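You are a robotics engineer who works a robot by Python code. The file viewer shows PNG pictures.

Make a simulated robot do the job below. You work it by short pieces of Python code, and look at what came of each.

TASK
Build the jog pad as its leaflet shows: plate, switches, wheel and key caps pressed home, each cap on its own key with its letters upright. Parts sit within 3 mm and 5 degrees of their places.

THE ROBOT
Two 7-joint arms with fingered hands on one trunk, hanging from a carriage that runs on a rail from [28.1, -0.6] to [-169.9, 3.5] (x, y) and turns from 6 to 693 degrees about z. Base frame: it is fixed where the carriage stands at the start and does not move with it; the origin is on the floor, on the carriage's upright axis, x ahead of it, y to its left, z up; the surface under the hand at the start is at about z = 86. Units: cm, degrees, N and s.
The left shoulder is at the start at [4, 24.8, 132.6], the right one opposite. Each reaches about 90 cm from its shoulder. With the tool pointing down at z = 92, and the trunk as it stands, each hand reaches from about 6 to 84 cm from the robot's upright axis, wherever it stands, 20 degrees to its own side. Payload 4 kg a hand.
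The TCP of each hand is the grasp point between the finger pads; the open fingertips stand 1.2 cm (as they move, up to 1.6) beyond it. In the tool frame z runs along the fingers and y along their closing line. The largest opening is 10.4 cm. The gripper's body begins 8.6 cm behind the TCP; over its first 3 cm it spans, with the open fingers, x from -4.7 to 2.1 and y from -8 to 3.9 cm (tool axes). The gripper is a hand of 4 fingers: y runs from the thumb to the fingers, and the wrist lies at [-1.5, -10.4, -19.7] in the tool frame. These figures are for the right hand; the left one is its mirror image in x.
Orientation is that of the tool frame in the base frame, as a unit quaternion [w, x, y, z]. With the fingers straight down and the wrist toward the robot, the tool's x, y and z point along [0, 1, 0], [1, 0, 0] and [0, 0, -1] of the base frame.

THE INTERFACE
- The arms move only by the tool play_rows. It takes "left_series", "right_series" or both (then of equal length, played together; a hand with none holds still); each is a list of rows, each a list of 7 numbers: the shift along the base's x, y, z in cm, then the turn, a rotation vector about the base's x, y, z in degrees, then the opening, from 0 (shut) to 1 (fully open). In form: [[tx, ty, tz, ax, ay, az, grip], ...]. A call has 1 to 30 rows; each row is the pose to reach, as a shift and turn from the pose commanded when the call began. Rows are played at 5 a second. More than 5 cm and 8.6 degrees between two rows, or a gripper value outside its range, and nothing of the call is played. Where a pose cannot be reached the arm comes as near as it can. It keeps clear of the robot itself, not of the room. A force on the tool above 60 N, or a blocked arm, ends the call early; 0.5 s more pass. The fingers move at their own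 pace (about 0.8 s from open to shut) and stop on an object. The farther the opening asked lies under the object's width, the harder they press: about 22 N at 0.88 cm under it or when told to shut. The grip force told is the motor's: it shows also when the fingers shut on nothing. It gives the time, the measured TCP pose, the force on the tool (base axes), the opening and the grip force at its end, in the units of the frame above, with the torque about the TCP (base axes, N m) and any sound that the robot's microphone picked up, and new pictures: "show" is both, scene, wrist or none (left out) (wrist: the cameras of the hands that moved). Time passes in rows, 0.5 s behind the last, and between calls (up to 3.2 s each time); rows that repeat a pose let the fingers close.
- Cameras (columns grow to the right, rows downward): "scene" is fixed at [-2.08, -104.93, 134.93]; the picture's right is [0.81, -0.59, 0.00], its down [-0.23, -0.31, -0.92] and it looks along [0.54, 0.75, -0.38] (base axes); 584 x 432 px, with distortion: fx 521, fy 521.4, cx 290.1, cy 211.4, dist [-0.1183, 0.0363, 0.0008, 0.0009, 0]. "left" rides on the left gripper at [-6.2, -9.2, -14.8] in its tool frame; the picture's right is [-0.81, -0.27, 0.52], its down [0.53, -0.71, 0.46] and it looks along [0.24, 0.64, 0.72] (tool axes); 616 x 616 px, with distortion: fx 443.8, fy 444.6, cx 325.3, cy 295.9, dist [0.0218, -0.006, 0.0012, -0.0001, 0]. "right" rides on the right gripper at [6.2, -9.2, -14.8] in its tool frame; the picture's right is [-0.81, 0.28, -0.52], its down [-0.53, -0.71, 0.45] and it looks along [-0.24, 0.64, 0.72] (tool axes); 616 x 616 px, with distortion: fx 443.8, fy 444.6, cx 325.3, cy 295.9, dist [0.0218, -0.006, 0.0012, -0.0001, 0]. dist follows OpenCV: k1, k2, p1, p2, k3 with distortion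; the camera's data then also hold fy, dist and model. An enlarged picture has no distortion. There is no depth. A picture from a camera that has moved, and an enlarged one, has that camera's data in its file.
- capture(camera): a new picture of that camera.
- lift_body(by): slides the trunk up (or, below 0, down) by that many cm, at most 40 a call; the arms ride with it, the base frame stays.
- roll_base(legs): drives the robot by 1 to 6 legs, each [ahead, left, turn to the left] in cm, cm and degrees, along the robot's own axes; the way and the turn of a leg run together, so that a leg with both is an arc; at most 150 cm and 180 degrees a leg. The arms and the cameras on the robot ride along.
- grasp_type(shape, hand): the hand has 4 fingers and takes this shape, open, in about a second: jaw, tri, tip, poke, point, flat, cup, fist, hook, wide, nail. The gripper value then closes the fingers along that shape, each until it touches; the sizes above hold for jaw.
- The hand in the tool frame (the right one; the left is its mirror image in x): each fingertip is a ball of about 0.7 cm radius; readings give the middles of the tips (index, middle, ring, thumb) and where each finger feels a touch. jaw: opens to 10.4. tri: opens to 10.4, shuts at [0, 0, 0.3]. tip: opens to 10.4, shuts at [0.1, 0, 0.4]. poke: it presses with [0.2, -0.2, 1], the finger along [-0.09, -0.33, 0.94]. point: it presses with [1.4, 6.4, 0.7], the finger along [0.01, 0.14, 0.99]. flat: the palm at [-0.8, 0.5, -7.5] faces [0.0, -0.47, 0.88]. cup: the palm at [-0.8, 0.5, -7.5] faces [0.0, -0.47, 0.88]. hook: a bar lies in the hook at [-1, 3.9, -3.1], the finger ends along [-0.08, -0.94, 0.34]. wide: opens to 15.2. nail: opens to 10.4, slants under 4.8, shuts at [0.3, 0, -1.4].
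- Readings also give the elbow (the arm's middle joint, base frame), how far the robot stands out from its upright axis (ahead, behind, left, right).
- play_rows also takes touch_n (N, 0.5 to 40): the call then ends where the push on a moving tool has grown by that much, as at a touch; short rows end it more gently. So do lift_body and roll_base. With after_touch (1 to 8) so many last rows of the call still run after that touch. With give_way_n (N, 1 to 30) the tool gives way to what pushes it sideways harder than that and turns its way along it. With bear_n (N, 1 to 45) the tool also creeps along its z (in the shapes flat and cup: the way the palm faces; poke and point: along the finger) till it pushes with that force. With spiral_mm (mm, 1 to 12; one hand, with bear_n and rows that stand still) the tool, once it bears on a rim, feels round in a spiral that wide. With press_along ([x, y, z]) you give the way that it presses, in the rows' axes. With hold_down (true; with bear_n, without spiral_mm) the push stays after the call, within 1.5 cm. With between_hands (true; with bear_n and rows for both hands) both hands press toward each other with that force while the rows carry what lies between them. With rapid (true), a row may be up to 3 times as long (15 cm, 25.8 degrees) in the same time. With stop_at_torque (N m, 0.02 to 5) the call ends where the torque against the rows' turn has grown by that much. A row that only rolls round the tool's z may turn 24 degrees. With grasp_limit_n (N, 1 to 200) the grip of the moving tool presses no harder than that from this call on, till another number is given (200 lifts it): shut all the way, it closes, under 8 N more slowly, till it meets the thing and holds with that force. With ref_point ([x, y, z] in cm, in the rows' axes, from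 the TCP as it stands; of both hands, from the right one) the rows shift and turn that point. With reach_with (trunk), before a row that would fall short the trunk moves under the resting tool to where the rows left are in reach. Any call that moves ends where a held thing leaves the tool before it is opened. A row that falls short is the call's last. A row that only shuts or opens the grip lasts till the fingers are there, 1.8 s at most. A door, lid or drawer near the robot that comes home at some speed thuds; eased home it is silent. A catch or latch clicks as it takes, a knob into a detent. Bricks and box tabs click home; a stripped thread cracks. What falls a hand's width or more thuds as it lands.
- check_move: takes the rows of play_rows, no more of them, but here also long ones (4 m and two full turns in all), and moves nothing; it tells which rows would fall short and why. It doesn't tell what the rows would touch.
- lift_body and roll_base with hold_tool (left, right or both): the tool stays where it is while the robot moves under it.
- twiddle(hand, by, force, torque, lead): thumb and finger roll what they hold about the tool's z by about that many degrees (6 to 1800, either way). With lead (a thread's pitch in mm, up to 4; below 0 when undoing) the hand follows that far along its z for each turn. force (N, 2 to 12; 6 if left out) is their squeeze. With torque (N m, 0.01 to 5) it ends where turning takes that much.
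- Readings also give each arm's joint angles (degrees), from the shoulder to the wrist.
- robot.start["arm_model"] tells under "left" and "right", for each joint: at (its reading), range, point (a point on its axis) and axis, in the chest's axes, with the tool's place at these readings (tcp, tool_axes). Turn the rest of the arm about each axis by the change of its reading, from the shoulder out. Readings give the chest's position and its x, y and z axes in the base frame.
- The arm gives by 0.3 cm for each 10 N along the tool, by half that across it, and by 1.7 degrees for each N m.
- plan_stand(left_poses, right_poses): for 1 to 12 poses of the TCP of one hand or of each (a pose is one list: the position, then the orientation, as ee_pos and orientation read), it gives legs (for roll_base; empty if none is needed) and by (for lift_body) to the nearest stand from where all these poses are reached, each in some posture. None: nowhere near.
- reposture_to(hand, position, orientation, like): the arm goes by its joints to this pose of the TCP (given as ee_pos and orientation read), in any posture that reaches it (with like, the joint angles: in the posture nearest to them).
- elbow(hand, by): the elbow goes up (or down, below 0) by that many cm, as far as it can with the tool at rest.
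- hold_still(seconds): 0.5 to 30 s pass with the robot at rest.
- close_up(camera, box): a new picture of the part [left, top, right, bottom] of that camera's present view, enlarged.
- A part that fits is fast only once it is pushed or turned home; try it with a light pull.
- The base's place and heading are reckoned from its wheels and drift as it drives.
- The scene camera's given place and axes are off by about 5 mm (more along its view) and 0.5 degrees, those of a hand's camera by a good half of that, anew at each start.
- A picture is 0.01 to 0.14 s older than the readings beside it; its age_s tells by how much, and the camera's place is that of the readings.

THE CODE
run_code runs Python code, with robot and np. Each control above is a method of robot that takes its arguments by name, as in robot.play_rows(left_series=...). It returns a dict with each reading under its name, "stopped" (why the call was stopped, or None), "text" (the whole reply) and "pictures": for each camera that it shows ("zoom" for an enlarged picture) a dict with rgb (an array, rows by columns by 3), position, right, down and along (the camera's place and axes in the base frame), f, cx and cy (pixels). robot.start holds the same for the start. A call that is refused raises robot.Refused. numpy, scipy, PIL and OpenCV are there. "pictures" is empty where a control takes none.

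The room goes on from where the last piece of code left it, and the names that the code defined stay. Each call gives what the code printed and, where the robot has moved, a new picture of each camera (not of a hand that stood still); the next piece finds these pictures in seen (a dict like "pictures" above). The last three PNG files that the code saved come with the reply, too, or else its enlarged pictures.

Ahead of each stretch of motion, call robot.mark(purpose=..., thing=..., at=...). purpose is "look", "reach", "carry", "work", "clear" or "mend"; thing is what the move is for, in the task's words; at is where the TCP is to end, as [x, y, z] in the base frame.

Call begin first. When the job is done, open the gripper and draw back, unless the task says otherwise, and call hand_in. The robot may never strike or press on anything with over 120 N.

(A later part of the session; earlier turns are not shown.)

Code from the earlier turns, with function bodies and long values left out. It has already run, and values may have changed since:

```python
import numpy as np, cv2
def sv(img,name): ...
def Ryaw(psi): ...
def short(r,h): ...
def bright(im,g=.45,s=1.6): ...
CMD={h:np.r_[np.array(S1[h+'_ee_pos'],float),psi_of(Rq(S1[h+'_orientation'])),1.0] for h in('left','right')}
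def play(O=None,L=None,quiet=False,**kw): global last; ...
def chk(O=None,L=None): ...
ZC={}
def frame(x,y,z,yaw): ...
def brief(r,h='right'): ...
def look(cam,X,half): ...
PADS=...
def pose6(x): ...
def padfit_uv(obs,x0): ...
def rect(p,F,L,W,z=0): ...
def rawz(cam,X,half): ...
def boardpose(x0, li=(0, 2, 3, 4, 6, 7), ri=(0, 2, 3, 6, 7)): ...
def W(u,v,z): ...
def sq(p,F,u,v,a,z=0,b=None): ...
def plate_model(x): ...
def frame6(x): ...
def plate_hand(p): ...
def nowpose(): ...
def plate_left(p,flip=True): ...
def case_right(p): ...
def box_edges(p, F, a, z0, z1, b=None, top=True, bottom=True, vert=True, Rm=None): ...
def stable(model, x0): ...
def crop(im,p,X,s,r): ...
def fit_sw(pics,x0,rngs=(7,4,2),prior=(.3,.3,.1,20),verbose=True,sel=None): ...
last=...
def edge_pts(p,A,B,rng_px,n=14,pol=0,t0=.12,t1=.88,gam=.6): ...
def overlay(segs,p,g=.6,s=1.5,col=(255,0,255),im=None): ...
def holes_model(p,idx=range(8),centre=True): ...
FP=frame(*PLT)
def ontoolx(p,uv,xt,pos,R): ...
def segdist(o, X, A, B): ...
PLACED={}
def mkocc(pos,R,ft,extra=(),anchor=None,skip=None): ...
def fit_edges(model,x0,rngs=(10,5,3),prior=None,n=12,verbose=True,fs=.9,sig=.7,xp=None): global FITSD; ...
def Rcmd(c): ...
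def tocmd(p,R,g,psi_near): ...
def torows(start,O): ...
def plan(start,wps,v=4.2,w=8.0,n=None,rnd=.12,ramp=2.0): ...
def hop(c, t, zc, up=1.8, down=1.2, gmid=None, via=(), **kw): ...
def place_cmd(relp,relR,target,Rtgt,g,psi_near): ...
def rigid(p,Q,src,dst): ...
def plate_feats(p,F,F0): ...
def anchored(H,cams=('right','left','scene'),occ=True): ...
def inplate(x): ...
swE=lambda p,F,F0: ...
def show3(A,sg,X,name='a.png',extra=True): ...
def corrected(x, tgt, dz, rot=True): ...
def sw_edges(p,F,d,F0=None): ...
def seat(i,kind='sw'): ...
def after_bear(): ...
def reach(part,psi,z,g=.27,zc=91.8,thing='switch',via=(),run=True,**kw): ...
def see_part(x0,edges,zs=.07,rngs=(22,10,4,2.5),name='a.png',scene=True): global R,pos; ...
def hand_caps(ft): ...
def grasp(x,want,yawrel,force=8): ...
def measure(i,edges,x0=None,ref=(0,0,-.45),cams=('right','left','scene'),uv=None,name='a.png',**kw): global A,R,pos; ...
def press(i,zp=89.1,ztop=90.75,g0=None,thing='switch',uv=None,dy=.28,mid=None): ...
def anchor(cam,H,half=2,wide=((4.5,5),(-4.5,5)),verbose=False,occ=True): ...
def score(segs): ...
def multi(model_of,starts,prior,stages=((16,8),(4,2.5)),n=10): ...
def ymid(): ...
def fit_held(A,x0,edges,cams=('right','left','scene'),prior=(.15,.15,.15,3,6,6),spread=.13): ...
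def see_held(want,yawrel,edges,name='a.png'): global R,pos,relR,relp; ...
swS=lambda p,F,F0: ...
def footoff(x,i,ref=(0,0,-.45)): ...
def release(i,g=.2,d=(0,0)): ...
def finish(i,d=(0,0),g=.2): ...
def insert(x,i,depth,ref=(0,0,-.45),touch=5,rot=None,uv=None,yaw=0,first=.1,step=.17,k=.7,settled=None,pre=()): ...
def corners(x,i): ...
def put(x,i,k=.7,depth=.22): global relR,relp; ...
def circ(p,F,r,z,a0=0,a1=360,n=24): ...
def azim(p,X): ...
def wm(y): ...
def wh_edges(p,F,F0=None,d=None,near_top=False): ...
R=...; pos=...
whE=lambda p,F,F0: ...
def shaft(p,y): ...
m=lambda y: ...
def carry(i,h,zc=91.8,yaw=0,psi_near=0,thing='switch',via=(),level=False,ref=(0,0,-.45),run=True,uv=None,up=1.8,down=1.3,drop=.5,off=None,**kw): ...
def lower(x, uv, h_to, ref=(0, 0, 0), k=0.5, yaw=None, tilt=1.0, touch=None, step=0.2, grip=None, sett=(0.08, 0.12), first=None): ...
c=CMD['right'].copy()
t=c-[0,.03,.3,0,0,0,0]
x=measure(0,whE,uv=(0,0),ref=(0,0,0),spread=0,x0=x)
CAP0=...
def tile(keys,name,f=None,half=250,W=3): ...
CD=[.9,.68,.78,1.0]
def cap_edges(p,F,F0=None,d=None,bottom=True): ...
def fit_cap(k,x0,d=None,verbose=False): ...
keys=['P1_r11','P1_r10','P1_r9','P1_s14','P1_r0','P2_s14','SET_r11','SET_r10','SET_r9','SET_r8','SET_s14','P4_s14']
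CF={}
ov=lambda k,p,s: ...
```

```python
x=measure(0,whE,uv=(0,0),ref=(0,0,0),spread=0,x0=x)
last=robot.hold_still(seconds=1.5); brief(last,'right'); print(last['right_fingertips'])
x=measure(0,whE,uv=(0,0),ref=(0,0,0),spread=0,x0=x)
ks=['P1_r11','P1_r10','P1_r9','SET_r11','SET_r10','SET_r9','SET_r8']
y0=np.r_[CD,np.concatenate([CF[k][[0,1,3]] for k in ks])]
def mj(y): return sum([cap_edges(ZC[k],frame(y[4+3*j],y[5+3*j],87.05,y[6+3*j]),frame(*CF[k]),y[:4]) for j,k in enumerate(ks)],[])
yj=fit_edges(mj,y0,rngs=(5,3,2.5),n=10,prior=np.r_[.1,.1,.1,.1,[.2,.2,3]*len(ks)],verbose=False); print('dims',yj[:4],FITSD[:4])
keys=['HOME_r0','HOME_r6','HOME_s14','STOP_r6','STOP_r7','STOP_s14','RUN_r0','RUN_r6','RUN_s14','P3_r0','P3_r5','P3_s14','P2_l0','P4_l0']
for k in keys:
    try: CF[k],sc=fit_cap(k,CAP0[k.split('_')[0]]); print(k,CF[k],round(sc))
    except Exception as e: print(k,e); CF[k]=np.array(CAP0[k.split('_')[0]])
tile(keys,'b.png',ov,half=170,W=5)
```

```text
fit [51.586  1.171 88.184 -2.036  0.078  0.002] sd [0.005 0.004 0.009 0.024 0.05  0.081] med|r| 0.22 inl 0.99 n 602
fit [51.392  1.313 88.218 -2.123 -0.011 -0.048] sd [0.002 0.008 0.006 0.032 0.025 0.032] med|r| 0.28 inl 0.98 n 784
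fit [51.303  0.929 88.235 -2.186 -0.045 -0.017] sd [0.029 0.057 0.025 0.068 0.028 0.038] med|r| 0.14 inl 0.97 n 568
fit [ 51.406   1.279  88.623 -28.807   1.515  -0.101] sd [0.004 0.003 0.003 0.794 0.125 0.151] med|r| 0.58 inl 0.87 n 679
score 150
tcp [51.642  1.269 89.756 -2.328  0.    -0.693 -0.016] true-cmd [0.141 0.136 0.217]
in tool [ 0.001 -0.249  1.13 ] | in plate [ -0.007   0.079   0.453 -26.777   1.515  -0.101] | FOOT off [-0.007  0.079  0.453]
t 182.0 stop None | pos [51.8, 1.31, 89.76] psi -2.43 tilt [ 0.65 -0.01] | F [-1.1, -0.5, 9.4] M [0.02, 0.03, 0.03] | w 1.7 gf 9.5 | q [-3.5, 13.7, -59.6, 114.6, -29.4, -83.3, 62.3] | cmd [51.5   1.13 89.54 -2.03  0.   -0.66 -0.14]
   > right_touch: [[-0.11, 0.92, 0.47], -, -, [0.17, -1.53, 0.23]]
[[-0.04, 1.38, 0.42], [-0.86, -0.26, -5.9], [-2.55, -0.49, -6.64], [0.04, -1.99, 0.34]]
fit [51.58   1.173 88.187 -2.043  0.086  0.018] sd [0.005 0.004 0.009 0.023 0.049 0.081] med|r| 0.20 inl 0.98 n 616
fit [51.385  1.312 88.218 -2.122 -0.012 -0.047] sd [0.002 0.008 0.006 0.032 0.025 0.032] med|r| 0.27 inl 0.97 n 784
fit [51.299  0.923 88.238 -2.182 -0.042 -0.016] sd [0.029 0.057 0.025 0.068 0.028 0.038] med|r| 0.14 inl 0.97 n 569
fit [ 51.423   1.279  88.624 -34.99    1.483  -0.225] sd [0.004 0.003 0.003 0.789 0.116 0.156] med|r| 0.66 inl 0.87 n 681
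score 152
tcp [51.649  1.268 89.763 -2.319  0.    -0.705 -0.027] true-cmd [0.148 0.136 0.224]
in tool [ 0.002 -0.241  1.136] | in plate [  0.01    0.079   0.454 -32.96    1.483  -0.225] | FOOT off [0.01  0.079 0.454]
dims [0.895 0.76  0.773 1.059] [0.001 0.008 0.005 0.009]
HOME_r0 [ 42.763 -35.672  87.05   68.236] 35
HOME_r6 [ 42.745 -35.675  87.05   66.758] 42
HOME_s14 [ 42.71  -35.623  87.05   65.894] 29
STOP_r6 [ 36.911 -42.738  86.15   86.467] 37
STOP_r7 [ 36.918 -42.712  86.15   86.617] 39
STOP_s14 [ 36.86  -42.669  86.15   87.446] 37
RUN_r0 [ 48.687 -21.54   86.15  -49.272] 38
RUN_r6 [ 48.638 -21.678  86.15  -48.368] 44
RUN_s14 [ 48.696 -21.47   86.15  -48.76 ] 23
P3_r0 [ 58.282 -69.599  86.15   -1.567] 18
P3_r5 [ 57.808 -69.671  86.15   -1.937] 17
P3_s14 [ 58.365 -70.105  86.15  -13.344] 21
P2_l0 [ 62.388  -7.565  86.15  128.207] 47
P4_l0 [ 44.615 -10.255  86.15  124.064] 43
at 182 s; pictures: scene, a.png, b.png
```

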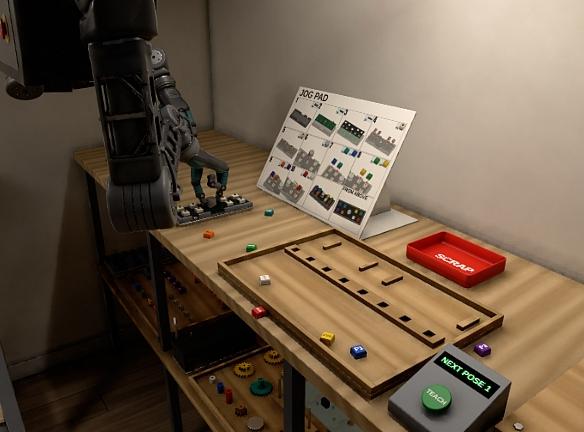

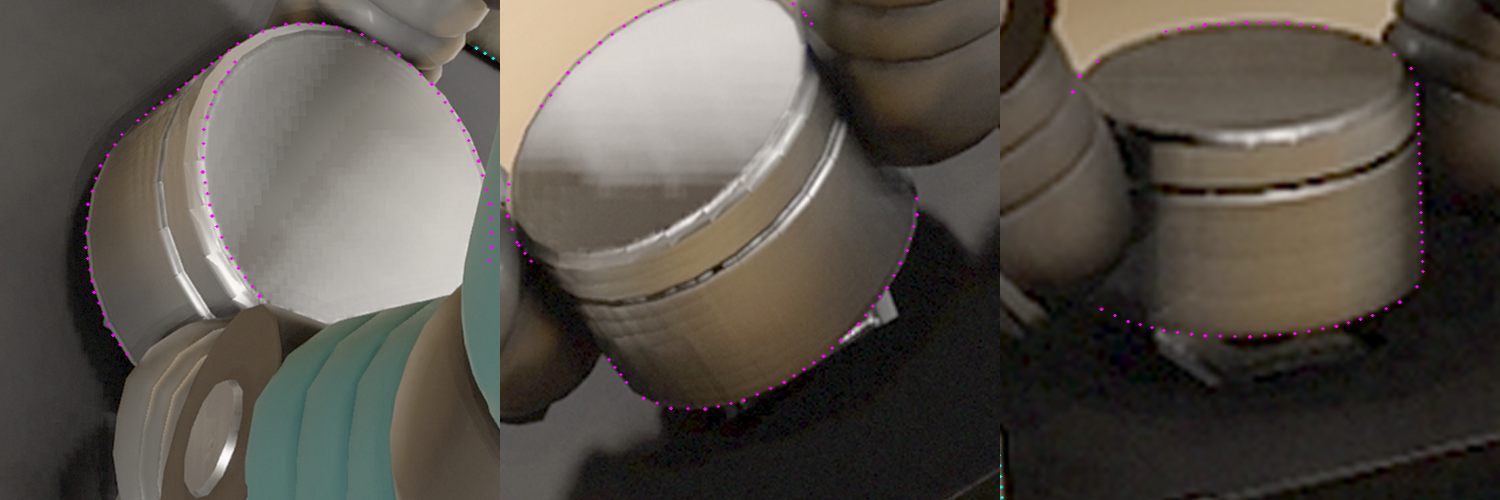

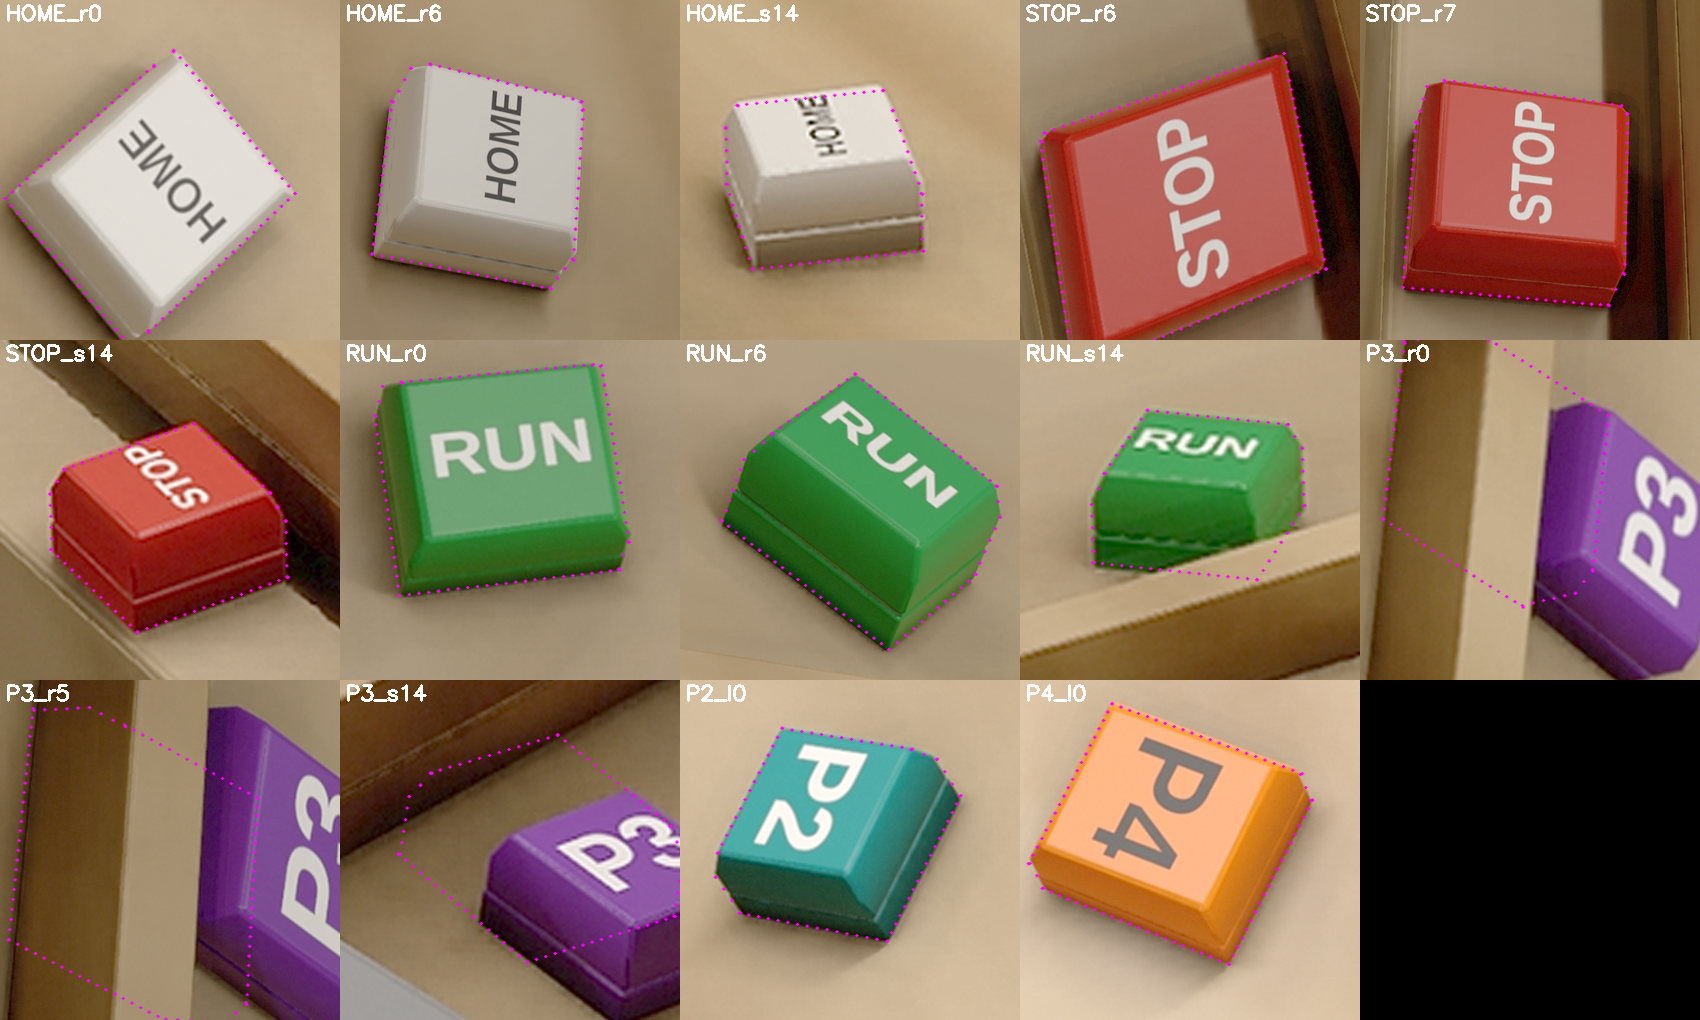

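```python
CD=[.895,.73,.775,1.03]
CAP0['P3']=(58.2,-71.2,86.15,-9)
for k in ('P3_r0','P3_r5','P3_s14'):
    CF[k],sc=fit_cap(k,CAP0['P3']); print(k,CF[k],round(sc))
tile(['P3_r0','P3_r5','P3_s14'],'b.png',ov)
CAP={'P1':np.array([42.27,-61.0,87.05,-13.8]),'SET':np.array([40.67,-55.84,87.05,119.9]),'P2':np.array([62.39,-7.58,86.15,128.1]),'RUN':np.array([48.66,-21.6,86.15,-48.7]),'P4':np.array([44.62,-10.26,86.15,124]),'HOME':np.array([42.75,-35.66,87.05,67]),'STOP':np.array([36.91,-42.71,86.15,86.6]),'P3':CF['P3_s14'].copy()}
IDX={'P1':0,'P2':1,'SET':2,'RUN':3,'P3':4,'P4':5,'HOME':6,'STOP':7}
def trial(name,pp,pl,start=None):
    c=CMD['right'].copy(); X=CAP[name]; H=FP(*PADS[IDX[name],:2],2.4)
    W=[np.r_[c[:2],92.2,c[3],.3,0,0]]+([] if start is None else [np.r_[start[:2],92.2,start[2],.3,0,0]])
    a=np.r_[X[:2],92.2,pp,.3,0,0]; b=np.r_[H[:2],92.2,pl,.3,0,0]
    rows=W+[W[-1]+(a-W[-1])*s for s in np.linspace(0,1,9)[1:]]+[np.r_[X[:2],X[2]+1.2,pp,.3,0,0]]+[a+(b-a)*s for s in np.linspace(0,1,11)]+[np.r_[H,pl,.3,0,0]]
    r=robot.check_move(right_series=torows(c,np.array(rows))); return short(r,'right')
for nm,opts in {'P2':[(-51.9,-2),(38.1,88)],'P1':[(76.2,-92),(166.2,-2),(-13.8,178),(-103.8,88)],'SET':[(29.9,88),(119.9,178)],'RUN':[(41.3,-92),(131.3,-2)],'P4':[(-56,-2),(124,178),(34,88)],'P3':[(-9,178),(171,-2)],'HOME':[(67,178),(-113,-2),(-23,88)],'STOP':[(86.6,178),(-93.4,-2)]}.items():
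    for pp,pl in opts: print(nm,pp,pl,str(trial(nm,pp,pl))[:230])
```

```text
P3_r0 [ 58.193 -71.054  86.15   -9.525] 35
P3_r5 [ 58.28  -71.17   86.15   -9.665] 40
P3_s14 [ 58.173 -71.133  86.15   -9.302] 39
P2 -51.9 -2 ok
P2 38.1 88 ok
P1 76.2 -92 row 21, 22 (row 21: joint 6, 7 at its end (1 is at the shoulder); short by 2.1 cm and 6.0 degrees; another posture of the arm reaches the last pose; with reach_with the robot looks for a place from which the rows are in reach)
P1 166.2 -2 ok
P1 -13.8 178 ok
P1 -103.8 88 ok
SET 29.9 88 ok
SET 119.9 178 ok
RUN 41.3 -92 row 20, 21, 22 (row 20: the arm would meet the robot's body; short by 1.0 cm and 6.0 degrees; the last pose is in reach with the trunk moved by -5.0 cm; with reach_with the robot looks for a place from which the rows are in reach)
RUN 131.3 -2 ok
P4 -56 -2 ok
P4 124 178 ok
P4 34 88 ok
P3 -9 178 ok
P3 171 -2 row 9, 10, 11, 12 (row 9: joint 7 at its end (1 is at the shoulder); short by 8.3 cm and 19.0 degrees; another posture of the arm reaches the last pose; with reach_with the robot looks for a place from which the rows are in reach)
HOME 67 178 ok
HOME -113 -2 ok
HOME -23 88 ok
STOP 86.6 178 ok
STOP -93.4 -2 ok
at 182 s; pictures: scene, b.png
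```

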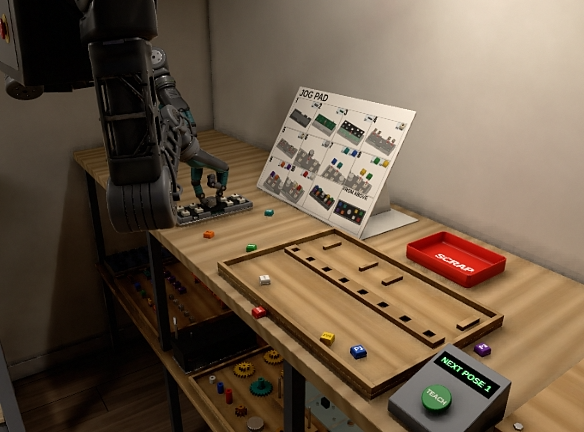

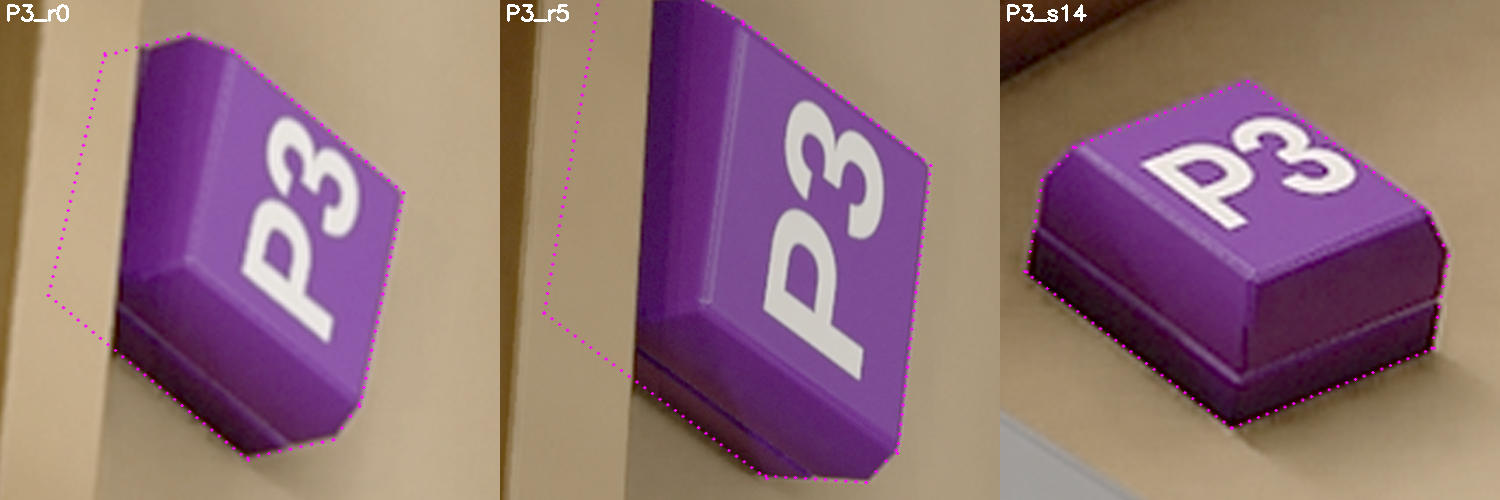

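```python
CAP['P3']=np.array([58.2,-71.13,86.15,-9.5])
capE=lambda p,F,F0:cap_edges(p,F,F0)
def reach(part,psi,z,g=.27,zc=91.8,thing='switch',via=(),run=True,up=2.0,down=1.6,**kw):
    t=np.array([part[0],part[1],z,psi,g,0,0]); t[:3]-=Ryaw(psi)@[.05,-.1,0]
    O=hop(CMD['right'],t,zc,up=up,down=down,gmid=g,via=via,**kw)
    O=np.vstack([O[:-1],(O[-2]+3*t)/4,t]) if O[-2,2]-t[2]>.9 else O
    if not chk(O): return False
    if not run: print(O); return True
    robot.mark(purpose='reach',thing=thing,at=[float(v) for v in t[:3]])
    play(O,grasp_limit_n=12); print(last['right_fingertips']); return True
def letgo(thing,g,dy=0,dz=.2):
    c=CMD['right'].copy(); t=c.copy(); t[4]=g; t[:3]+=Ryaw(c[3])@[0,dy,0]+[0,0,dz]
    robot.mark(purpose='clear',thing=thing,at=[float(v) for v in t[:3]])
    play(np.array([t,t])); print(last['right_fingertips'])
letgo('wheel',.35,dy=-.2,dz=.25)
p=CAP['P2']
ok=reach([p[0]-.08,p[1]-.05],-51.9,86.15+1.42,g=.3,zc=92.2,thing='teal P2 key cap',up=2.2)
if ok: x=see_part(p,capE)
```

```text
t 182.9 stop None | pos [51.4, 1.11, 89.64] psi -2.35 tilt [ 0.4  -0.09] | F [-0.5, 1.1, -0.4] M [-0.01, -0.01, 0.01] | w 3.77 gf 0.1 | q [-3.7, 13.9, -59.7, 114.7, -29.6, -83.4, 62.3] | cmd [51.3   1.14 89.79 -2.03  0.35 -0.66 -0.14]
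[[0.01, 2.59, 0.41], [-0.84, -0.4, -5.58], [-2.54, -0.55, -6.24], [0.06, -2.81, 0.29]]
t 185.4 stop None | pos [62.33, -7.74, 87.21] psi -52.44 tilt [-0.11 -0.04] | F [-0.2, 0.3, -0.1] M [0.01, 0.02, 0.03] | w 3.18 gf 0.2 | q [1.9, -1.2, -39.4, 95.2, -37.0, -97.2, 86.9] | cmd [ 62.33  -7.74  87.57 -51.9    0.3    0.     0.  ]
[[0.01, 2.31, 0.39], [-0.78, -0.38, -4.75], [-2.48, -0.67, -5.65], [0.0, -2.28, 0.3]]
fit [ 62.332  -7.624  86.214 127.472] sd [0.004 0.023 0.031 0.273] med|r| 0.52 inl 0.97 n 71
in tool [ 0.028 -0.154  1.092] yaw rel 179.9349079578477 tcp [62.406 -7.762 87.306] cmd [ 62.332  -7.74   87.57  -51.9  ]
at 185 s; pictures: scene, right, a.png
```

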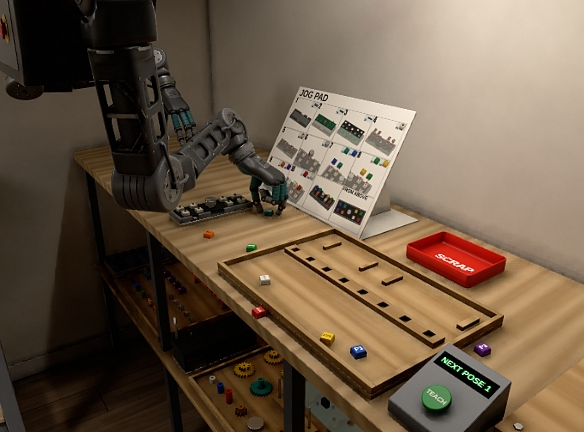

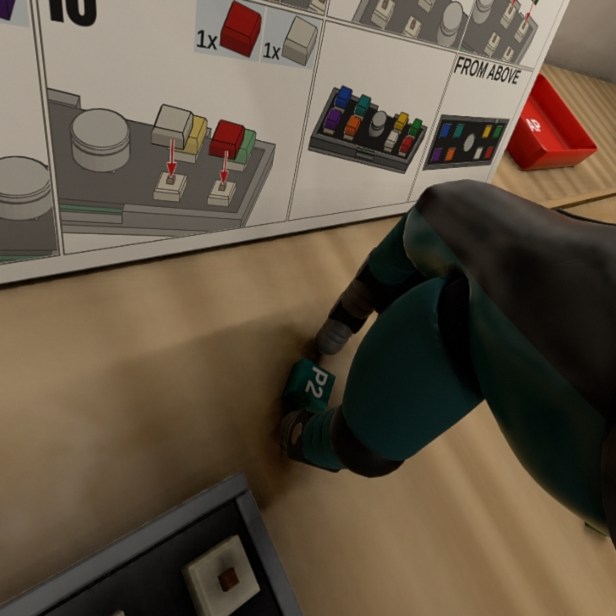

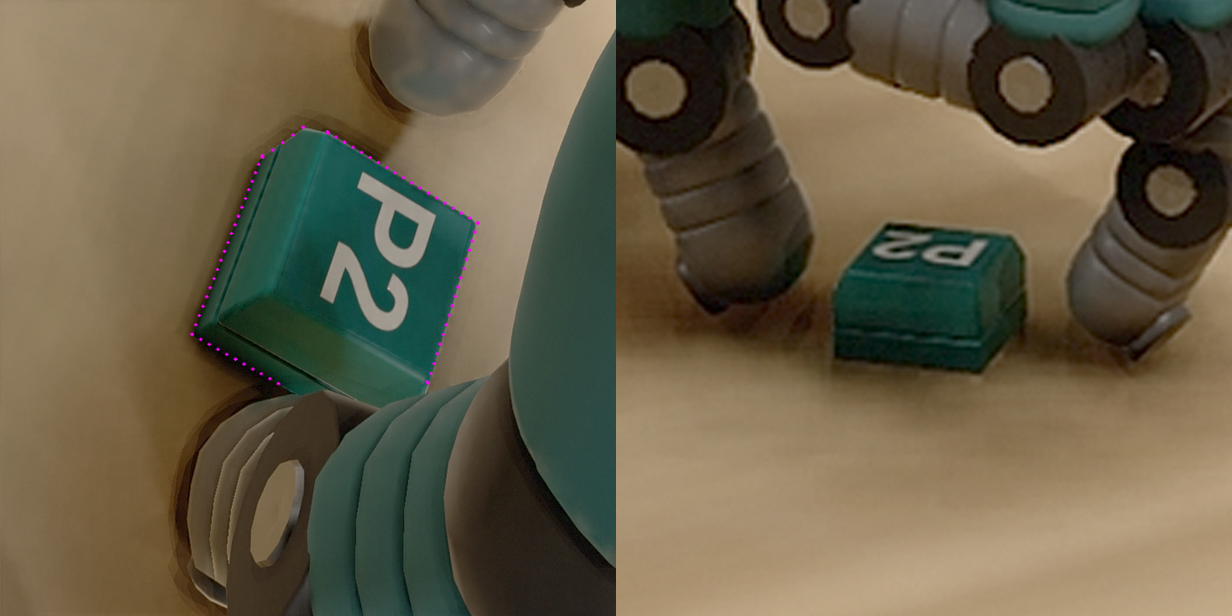

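```python
z1=robot.close_up(camera='right',box=[410,50,550,190])['pictures']['zoom']['rgb']; z2=robot.close_up(camera='right',box=[300,60,440,200])['pictures']['zoom']['rgb']
sv(np.hstack([bright(z1,.55,1.2),bright(z2,.55,1.2)]),'b.png')
grasp(x,[.05,-.12,1.09],0,force=8)
x=see_held([.05,-.1,1.12],180,capE)
```

```text
correction [-0.038  0.013 -0.002 -0.065]
t 187.1 stop None | pos [62.36, -7.69, 87.24] psi -52.44 tilt [-0.11 -0.04] | F [0.0, 0.5, 1.4] M [0.02, 0.03, 0.02] | w 1.33 gf 8.1 | q [1.9, -1.3, -39.4, 95.2, -37.1, -97.2, 86.8] | cmd [ 62.29  -7.73  87.57 -51.97   0.     0.     0.  ]
   > right_touch: [[0.12, 0.74, 0.47], -, -, [0.07, -0.96, 0.43]]
[[0.11, 1.29, 0.44], [-0.76, -0.4, -5.16], [-2.5, -0.71, -6.02], [0.0, -1.52, 0.32]]
fit [ 62.359  -7.589  86.228 127.162   1.113   1.937] sd [0.013 0.045 0.059 0.471 1.452 0.926] med|r| 0.42 inl 0.93 n 55
score 29
held in tool [ 0.024 -0.14   1.111] yaw rel 179.61893993404044 tilt [1.113 1.937]
at 187 s; pictures: scene, right, b.png, a.png
```

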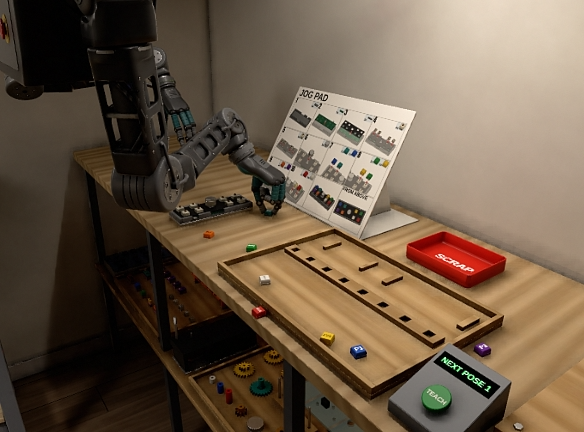

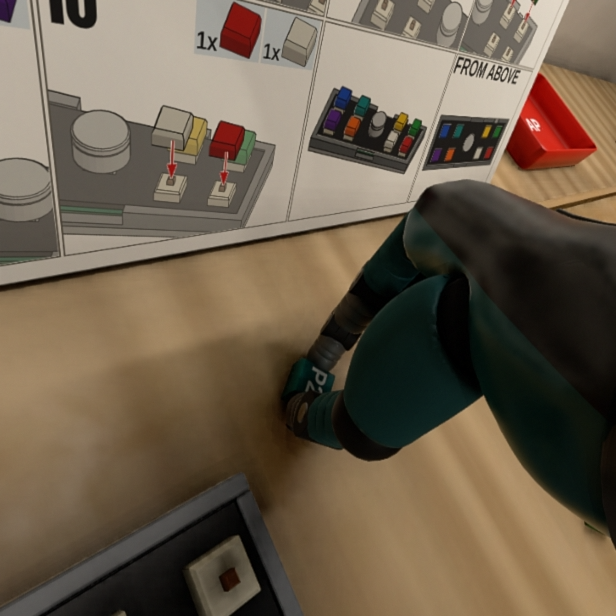

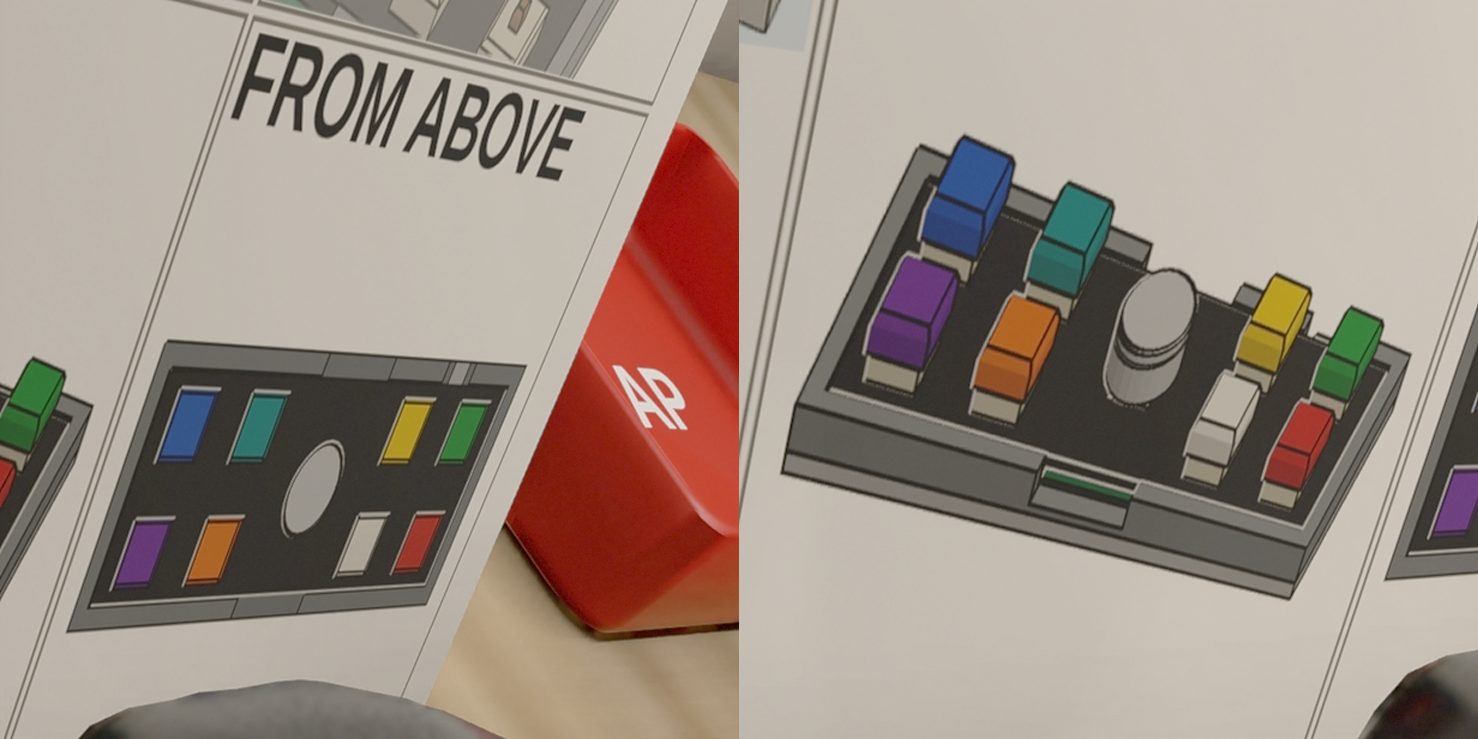

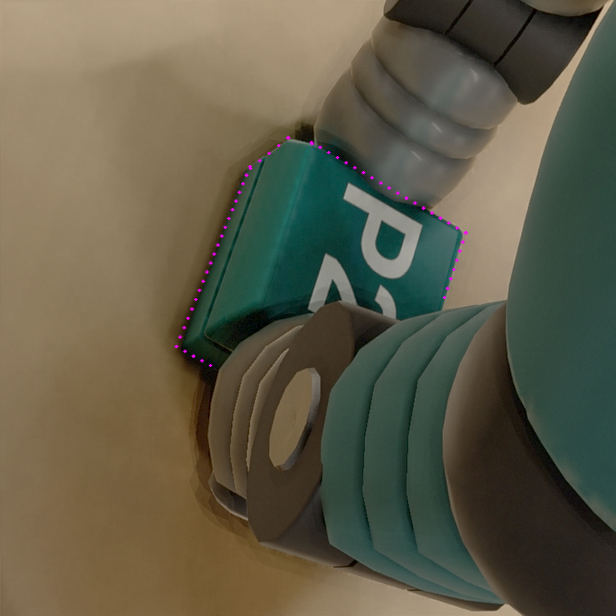

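```python
c=CMD['right'].copy(); t=c.copy(); t[2]+=.9
robot.mark(purpose='carry',thing='teal P2 key cap',at=[55.3,-0.55,90.2])
play(plan(c,[t],n=2)); print(last['right_fingertips'])
x=see_held([.03,-.1,1.12],180,capE)
s_=look('scene',x[:3]+[0,0,.3],2); l_=look('left',x[:3]+[0,0,.3],2)
sv(np.hstack([crop(bright(s_['rgb'],.6,4),s_,x[:3]+[0,0,.5],4,308),cv2.resize(bright(l_['rgb'],.6,1),(616,616))]),'b.png')
```

```text
t 188.0 stop None | pos [62.47, -7.7, 88.31] psi -52.44 tilt [-0.11 -0.04] | F [0.3, 0.6, -0.1] M [0.01, 0.01, -0.03] | w 1.28 gf 8.1 | q [1.8, -1.4, -39.4, 96.7, -37.3, -98.4, 85.9] | cmd [ 62.29  -7.73  88.47 -51.97   0.     0.     0.  ]
   > right_touch: [[0.16, 0.87, 0.58], -, -, [0.05, -1.04, 0.43]]
[[0.11, 1.29, 0.44], [-0.82, -0.3, -5.9], [-2.55, -0.51, -6.51], [0.0, -1.52, 0.32]]
fit [ 62.399  -7.588  87.207 129.843  -0.851   0.037] sd [0.01  0.035 0.045 0.411 1.171 0.874] med|r| 0.33 inl 0.93 n 56
score 34
held in tool [ 0.056 -0.132  1.174] yaw rel -177.7598049689807 tilt [-0.851  0.037]
at 188 s; pictures: scene, right, a.png, b.png
```

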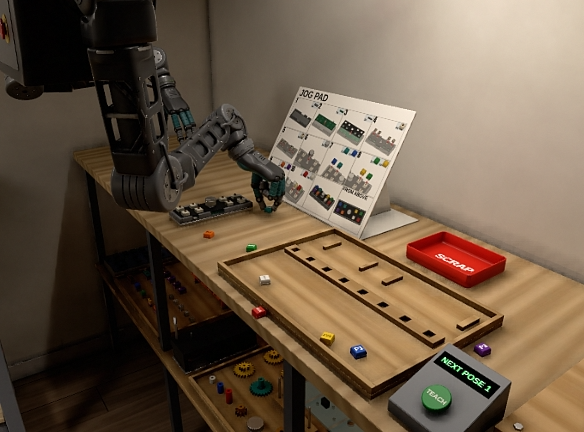

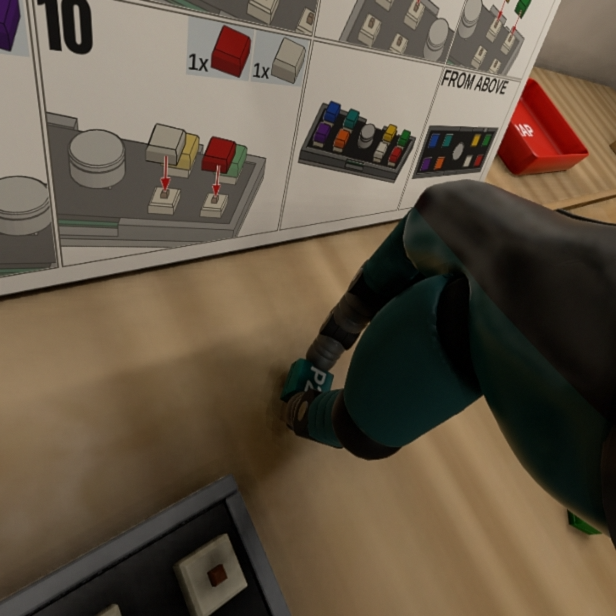

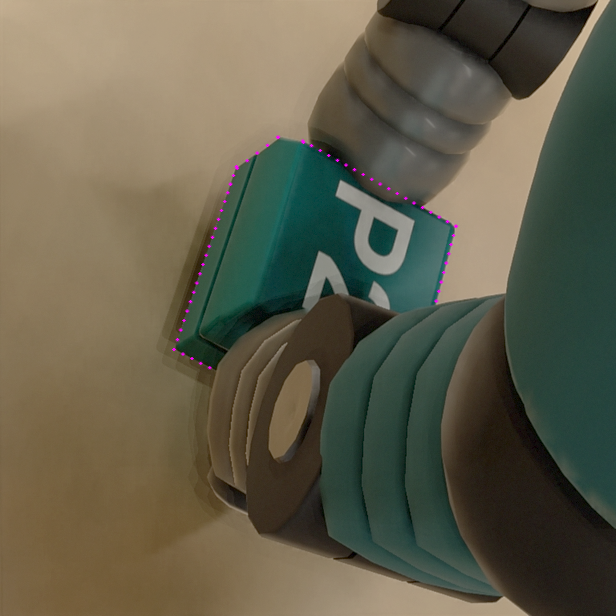

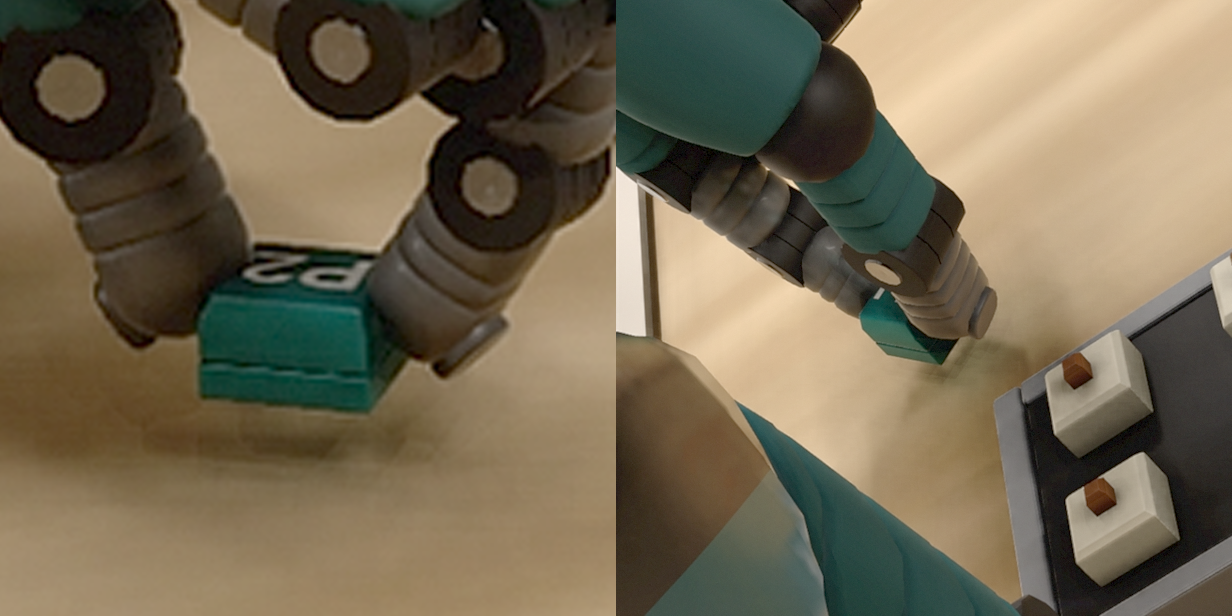

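```python
def relfit(edges,x0):
    global pos,R
    pos,R=nowpose(); X=np.array(x0[:3]); a=look('right',X+[0,0,.4],2); a['occ']=mkocc(pos,R,last['right_fingertips'])
    F0=frame6(x0); y=fit_edges(lambda y:edges(a,frame6(y),F0),np.array(x0),rngs=(6,3,2.5),n=14,prior=np.array([.05,.05,.2,2,1,1]))
    print('in tool',R.T@(y[:3]-pos)); return y,a
y1,a1=relfit(capE,x)
last=robot.hold_still(seconds=1.0); brief(last,'right'); print(last['right_fingertips'])
y2,a2=relfit(capE,x)
d=np.abs(a1['rgb'].astype(int)-a2['rgb'].astype(int)).clip(0,60)*4
sv(np.hstack([bright(a1['rgb'],.6,1),bright(a2['rgb'],.6,1),d.astype(np.uint8)]),'a.png')
```

```text
fit [ 62.399  -7.592  87.202 129.812  -0.853  -0.014] sd [0.008 0.029 0.039 0.367 0.758 0.669] med|r| 0.33 inl 0.98 n 65
in tool [ 0.055 -0.129  1.18 ]
t 189.0 stop None | pos [62.48, -7.69, 88.3] psi -52.44 tilt [-0.11 -0.04] | F [-0.4, 0.3, -0.6] M [0.0, 0.01, 0.01] | w 1.28 gf 8.1 | q [1.9, -1.4, -39.4, 96.7, -37.3, -98.4, 86.0] | cmd [ 62.29  -7.73  88.47 -51.97   0.     0.     0.  ]
   > right_touch: [[0.17, 0.85, 0.59], -, -, [0.09, -1.01, 0.48]]
[[0.11, 1.29, 0.44], [-0.81, -0.29, -5.88], [-2.52, -0.45, -6.55], [0.0, -1.52, 0.32]]
fit [ 62.405  -7.589  87.181 129.763  -0.839  -0.06 ] sd [0.008 0.029 0.039 0.369 0.759 0.671] med|r| 0.33 inl 1.00 n 65
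in tool [ 0.053 -0.126  1.185]
at 189 s; pictures: scene, a.png
```

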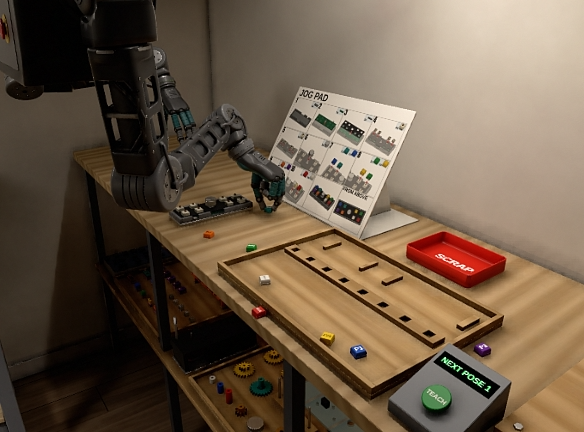

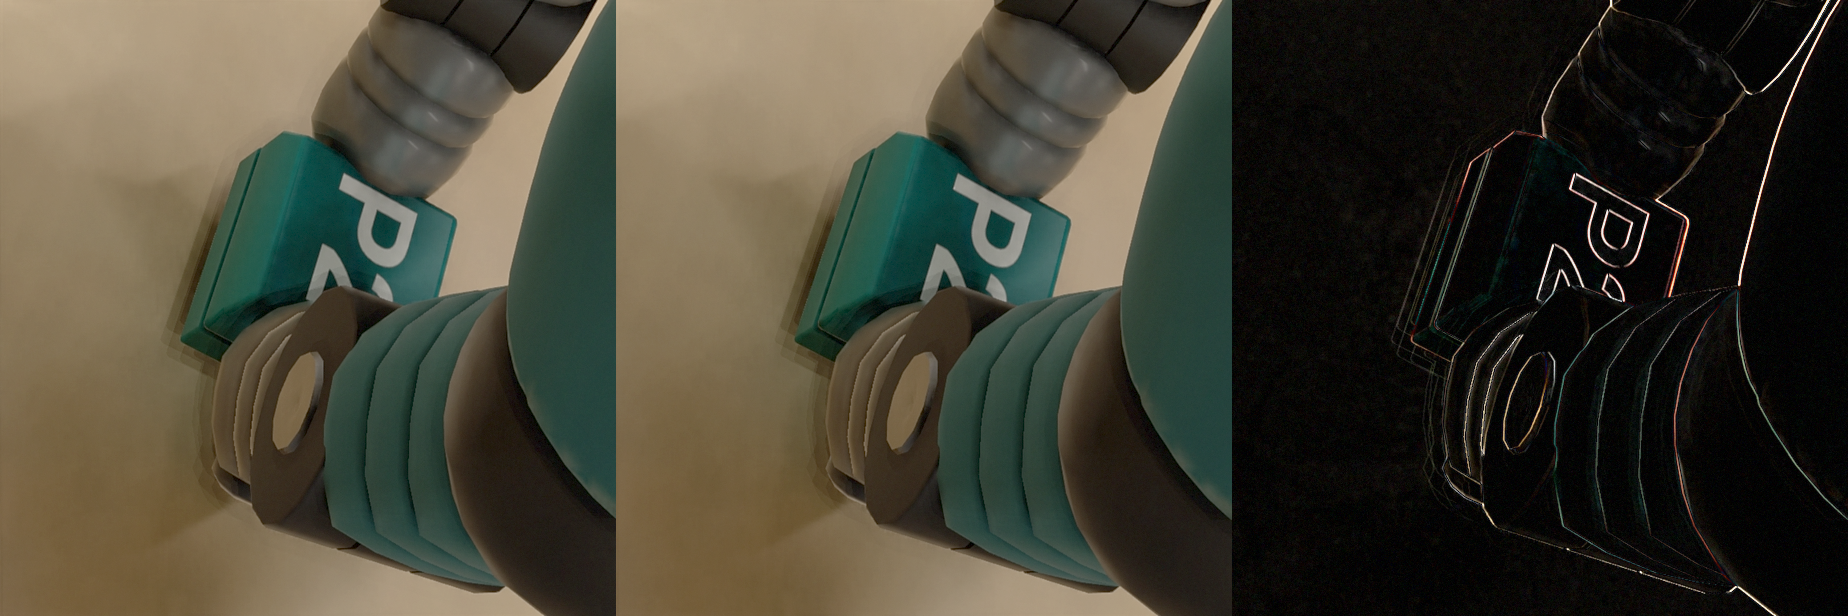

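```python
o,Rb=pose6(y2); relp=R.T@(o-pos); relR=R.T@Rb
MH=1.7
if carry(1,1.65,zc=92.2,yaw=180,psi_near=0,thing='teal P2 key cap',ref=(0,0,0),level=True,drop=.8,up=2.6,off=np.array([.09,.1,-.1])):
    x=measure(1,capE,ref=(0,0,0))
```

```text
t 191.3 stop None | pos [55.48, -0.52, 91.03] psi -4.37 tilt [ 0.81 -0.03] | F [0.5, -0.4, 0.2] M [-0.04, -0.01, -0.04] | w 1.28 gf 8.0 | q [-1.0, 13.4, -55.0, 114.6, -25.9, -83.8, 59.7] | cmd [55.36 -0.69 91.11 -4.2   0.   -0.79 -0.18]
   > right_touch: [[0.11, 0.89, 0.55], -, -, [0.08, -0.9, 0.48]]
[[0.11, 1.29, 0.44], [-0.81, -0.29, -5.88], [-2.52, -0.45, -6.55], [0.08, -1.55, 0.35]]
fit [51.46   1.107 88.175 -2.069  0.128 -0.026] sd [0.005 0.004 0.013 0.028 0.072 0.075] med|r| 0.22 inl 0.99 n 562
fit [51.404  1.301 88.222 -2.135 -0.02  -0.048] sd [0.002 0.008 0.006 0.031 0.024 0.032] med|r| 0.22 inl 0.98 n 779
fit [51.309  0.938 88.23  -2.166 -0.04  -0.016] sd [0.03  0.06  0.026 0.078 0.031 0.039] med|r| 0.18 inl 0.93 n 381
fit [ 55.374  -0.426  89.75  175.959  -0.319  -0.67 ] sd [0.008 0.005 0.007 0.332 0.712 0.526] med|r| 0.47 inl 0.91 n 186
score 87
tcp [55.418 -0.501 91.009 -4.345  0.    -0.915  0.063] true-cmd [ 0.061  0.186 -0.098]
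in tool [ 0.07  -0.07   1.258] | in plate [  4.019  -1.485   1.58  177.989  -0.319  -0.67 ] | FOOT off [0.029 0.105 1.58 ]
at 191 s; pictures: scene, right, a.png
```

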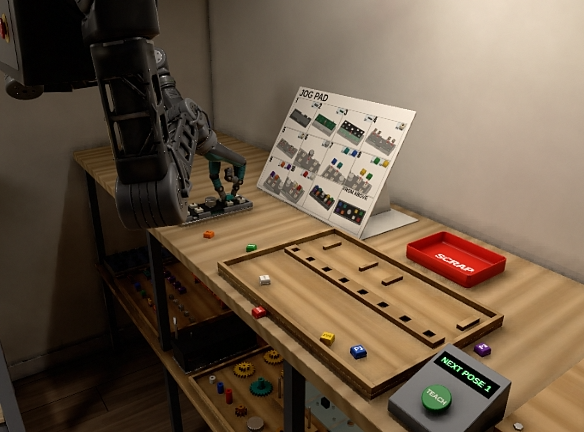

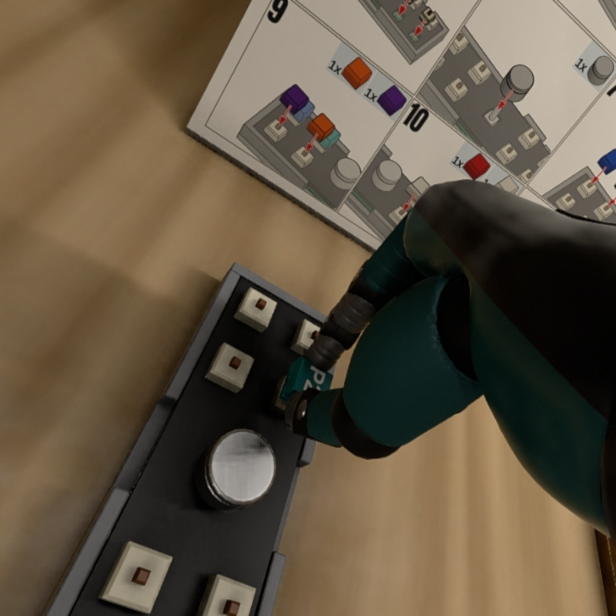

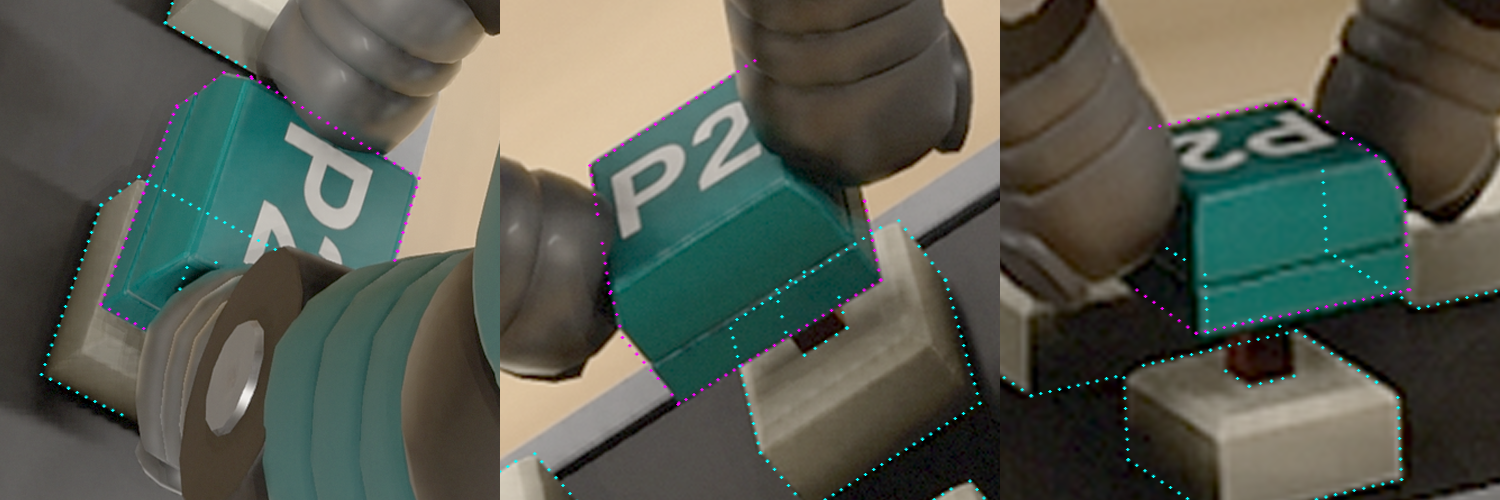

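```python
def upd(x):
    global relp,relR
    o,Rb=pose6(x); relp=R.T@(o-pos); relR=R.T@Rb
upd(x); lower(x,PADS[1,:2],1.3,k=.4,yaw=180,tilt=.6)
x=measure(1,capE,ref=(0,0,0),spread=0)
```

```text
shift [-0.041 -0.067  0.001  2.019  0.    -0.193 -0.402]
t 192.1 stop None | pos [55.45, -0.71, 90.62] psi -2.59 tilt [ 0.79 -0.83] | F [-0.2, 0.2, 0.1] M [-0.01, -0.01, -0.02] | w 1.28 gf 8.0 | q [-0.7, 14.2, -55.3, 114.3, -25.3, -82.9, 58.5] | cmd [55.32 -0.75 90.83 -2.19  0.   -0.99 -0.58]
   > right_touch: [[0.0, 0.77, 0.61], -, -, [0.07, -0.88, 0.47]]
[[0.11, 1.29, 0.44], [-0.81, -0.29, -5.88], [-2.52, -0.45, -6.55], [0.08, -1.55, 0.35]]
fit [51.435  1.164 88.169 -2.091  0.136 -0.001] sd [0.006 0.004 0.013 0.028 0.071 0.074] med|r| 0.24 inl 0.99 n 588
fit [51.407  1.311 88.223 -2.136 -0.015 -0.046] sd [0.002 0.008 0.006 0.031 0.024 0.032] med|r| 0.22 inl 0.99 n 779
fit [51.338  0.984 88.208 -2.149 -0.039 -0.014] sd [0.031 0.061 0.027 0.079 0.032 0.039] med|r| 0.22 inl 0.94 n 366
fit [ 55.393  -0.607  89.426 178.12    0.303   0.049] sd [0.008 0.005 0.006 0.327 0.671 0.516] med|r| 0.44 inl 0.95 n 188
score 93
tcp [55.438 -0.669 90.676 -2.49   0.    -1.025 -0.744] true-cmd [ 0.123  0.086 -0.151]
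in tool [ 0.076 -0.069  1.248] | in plate [   4.045   -1.665    1.256 -179.85     0.303    0.049] | FOOT off [ 0.055 -0.075  1.256]
at 192 s; pictures: scene, right, a.png
```

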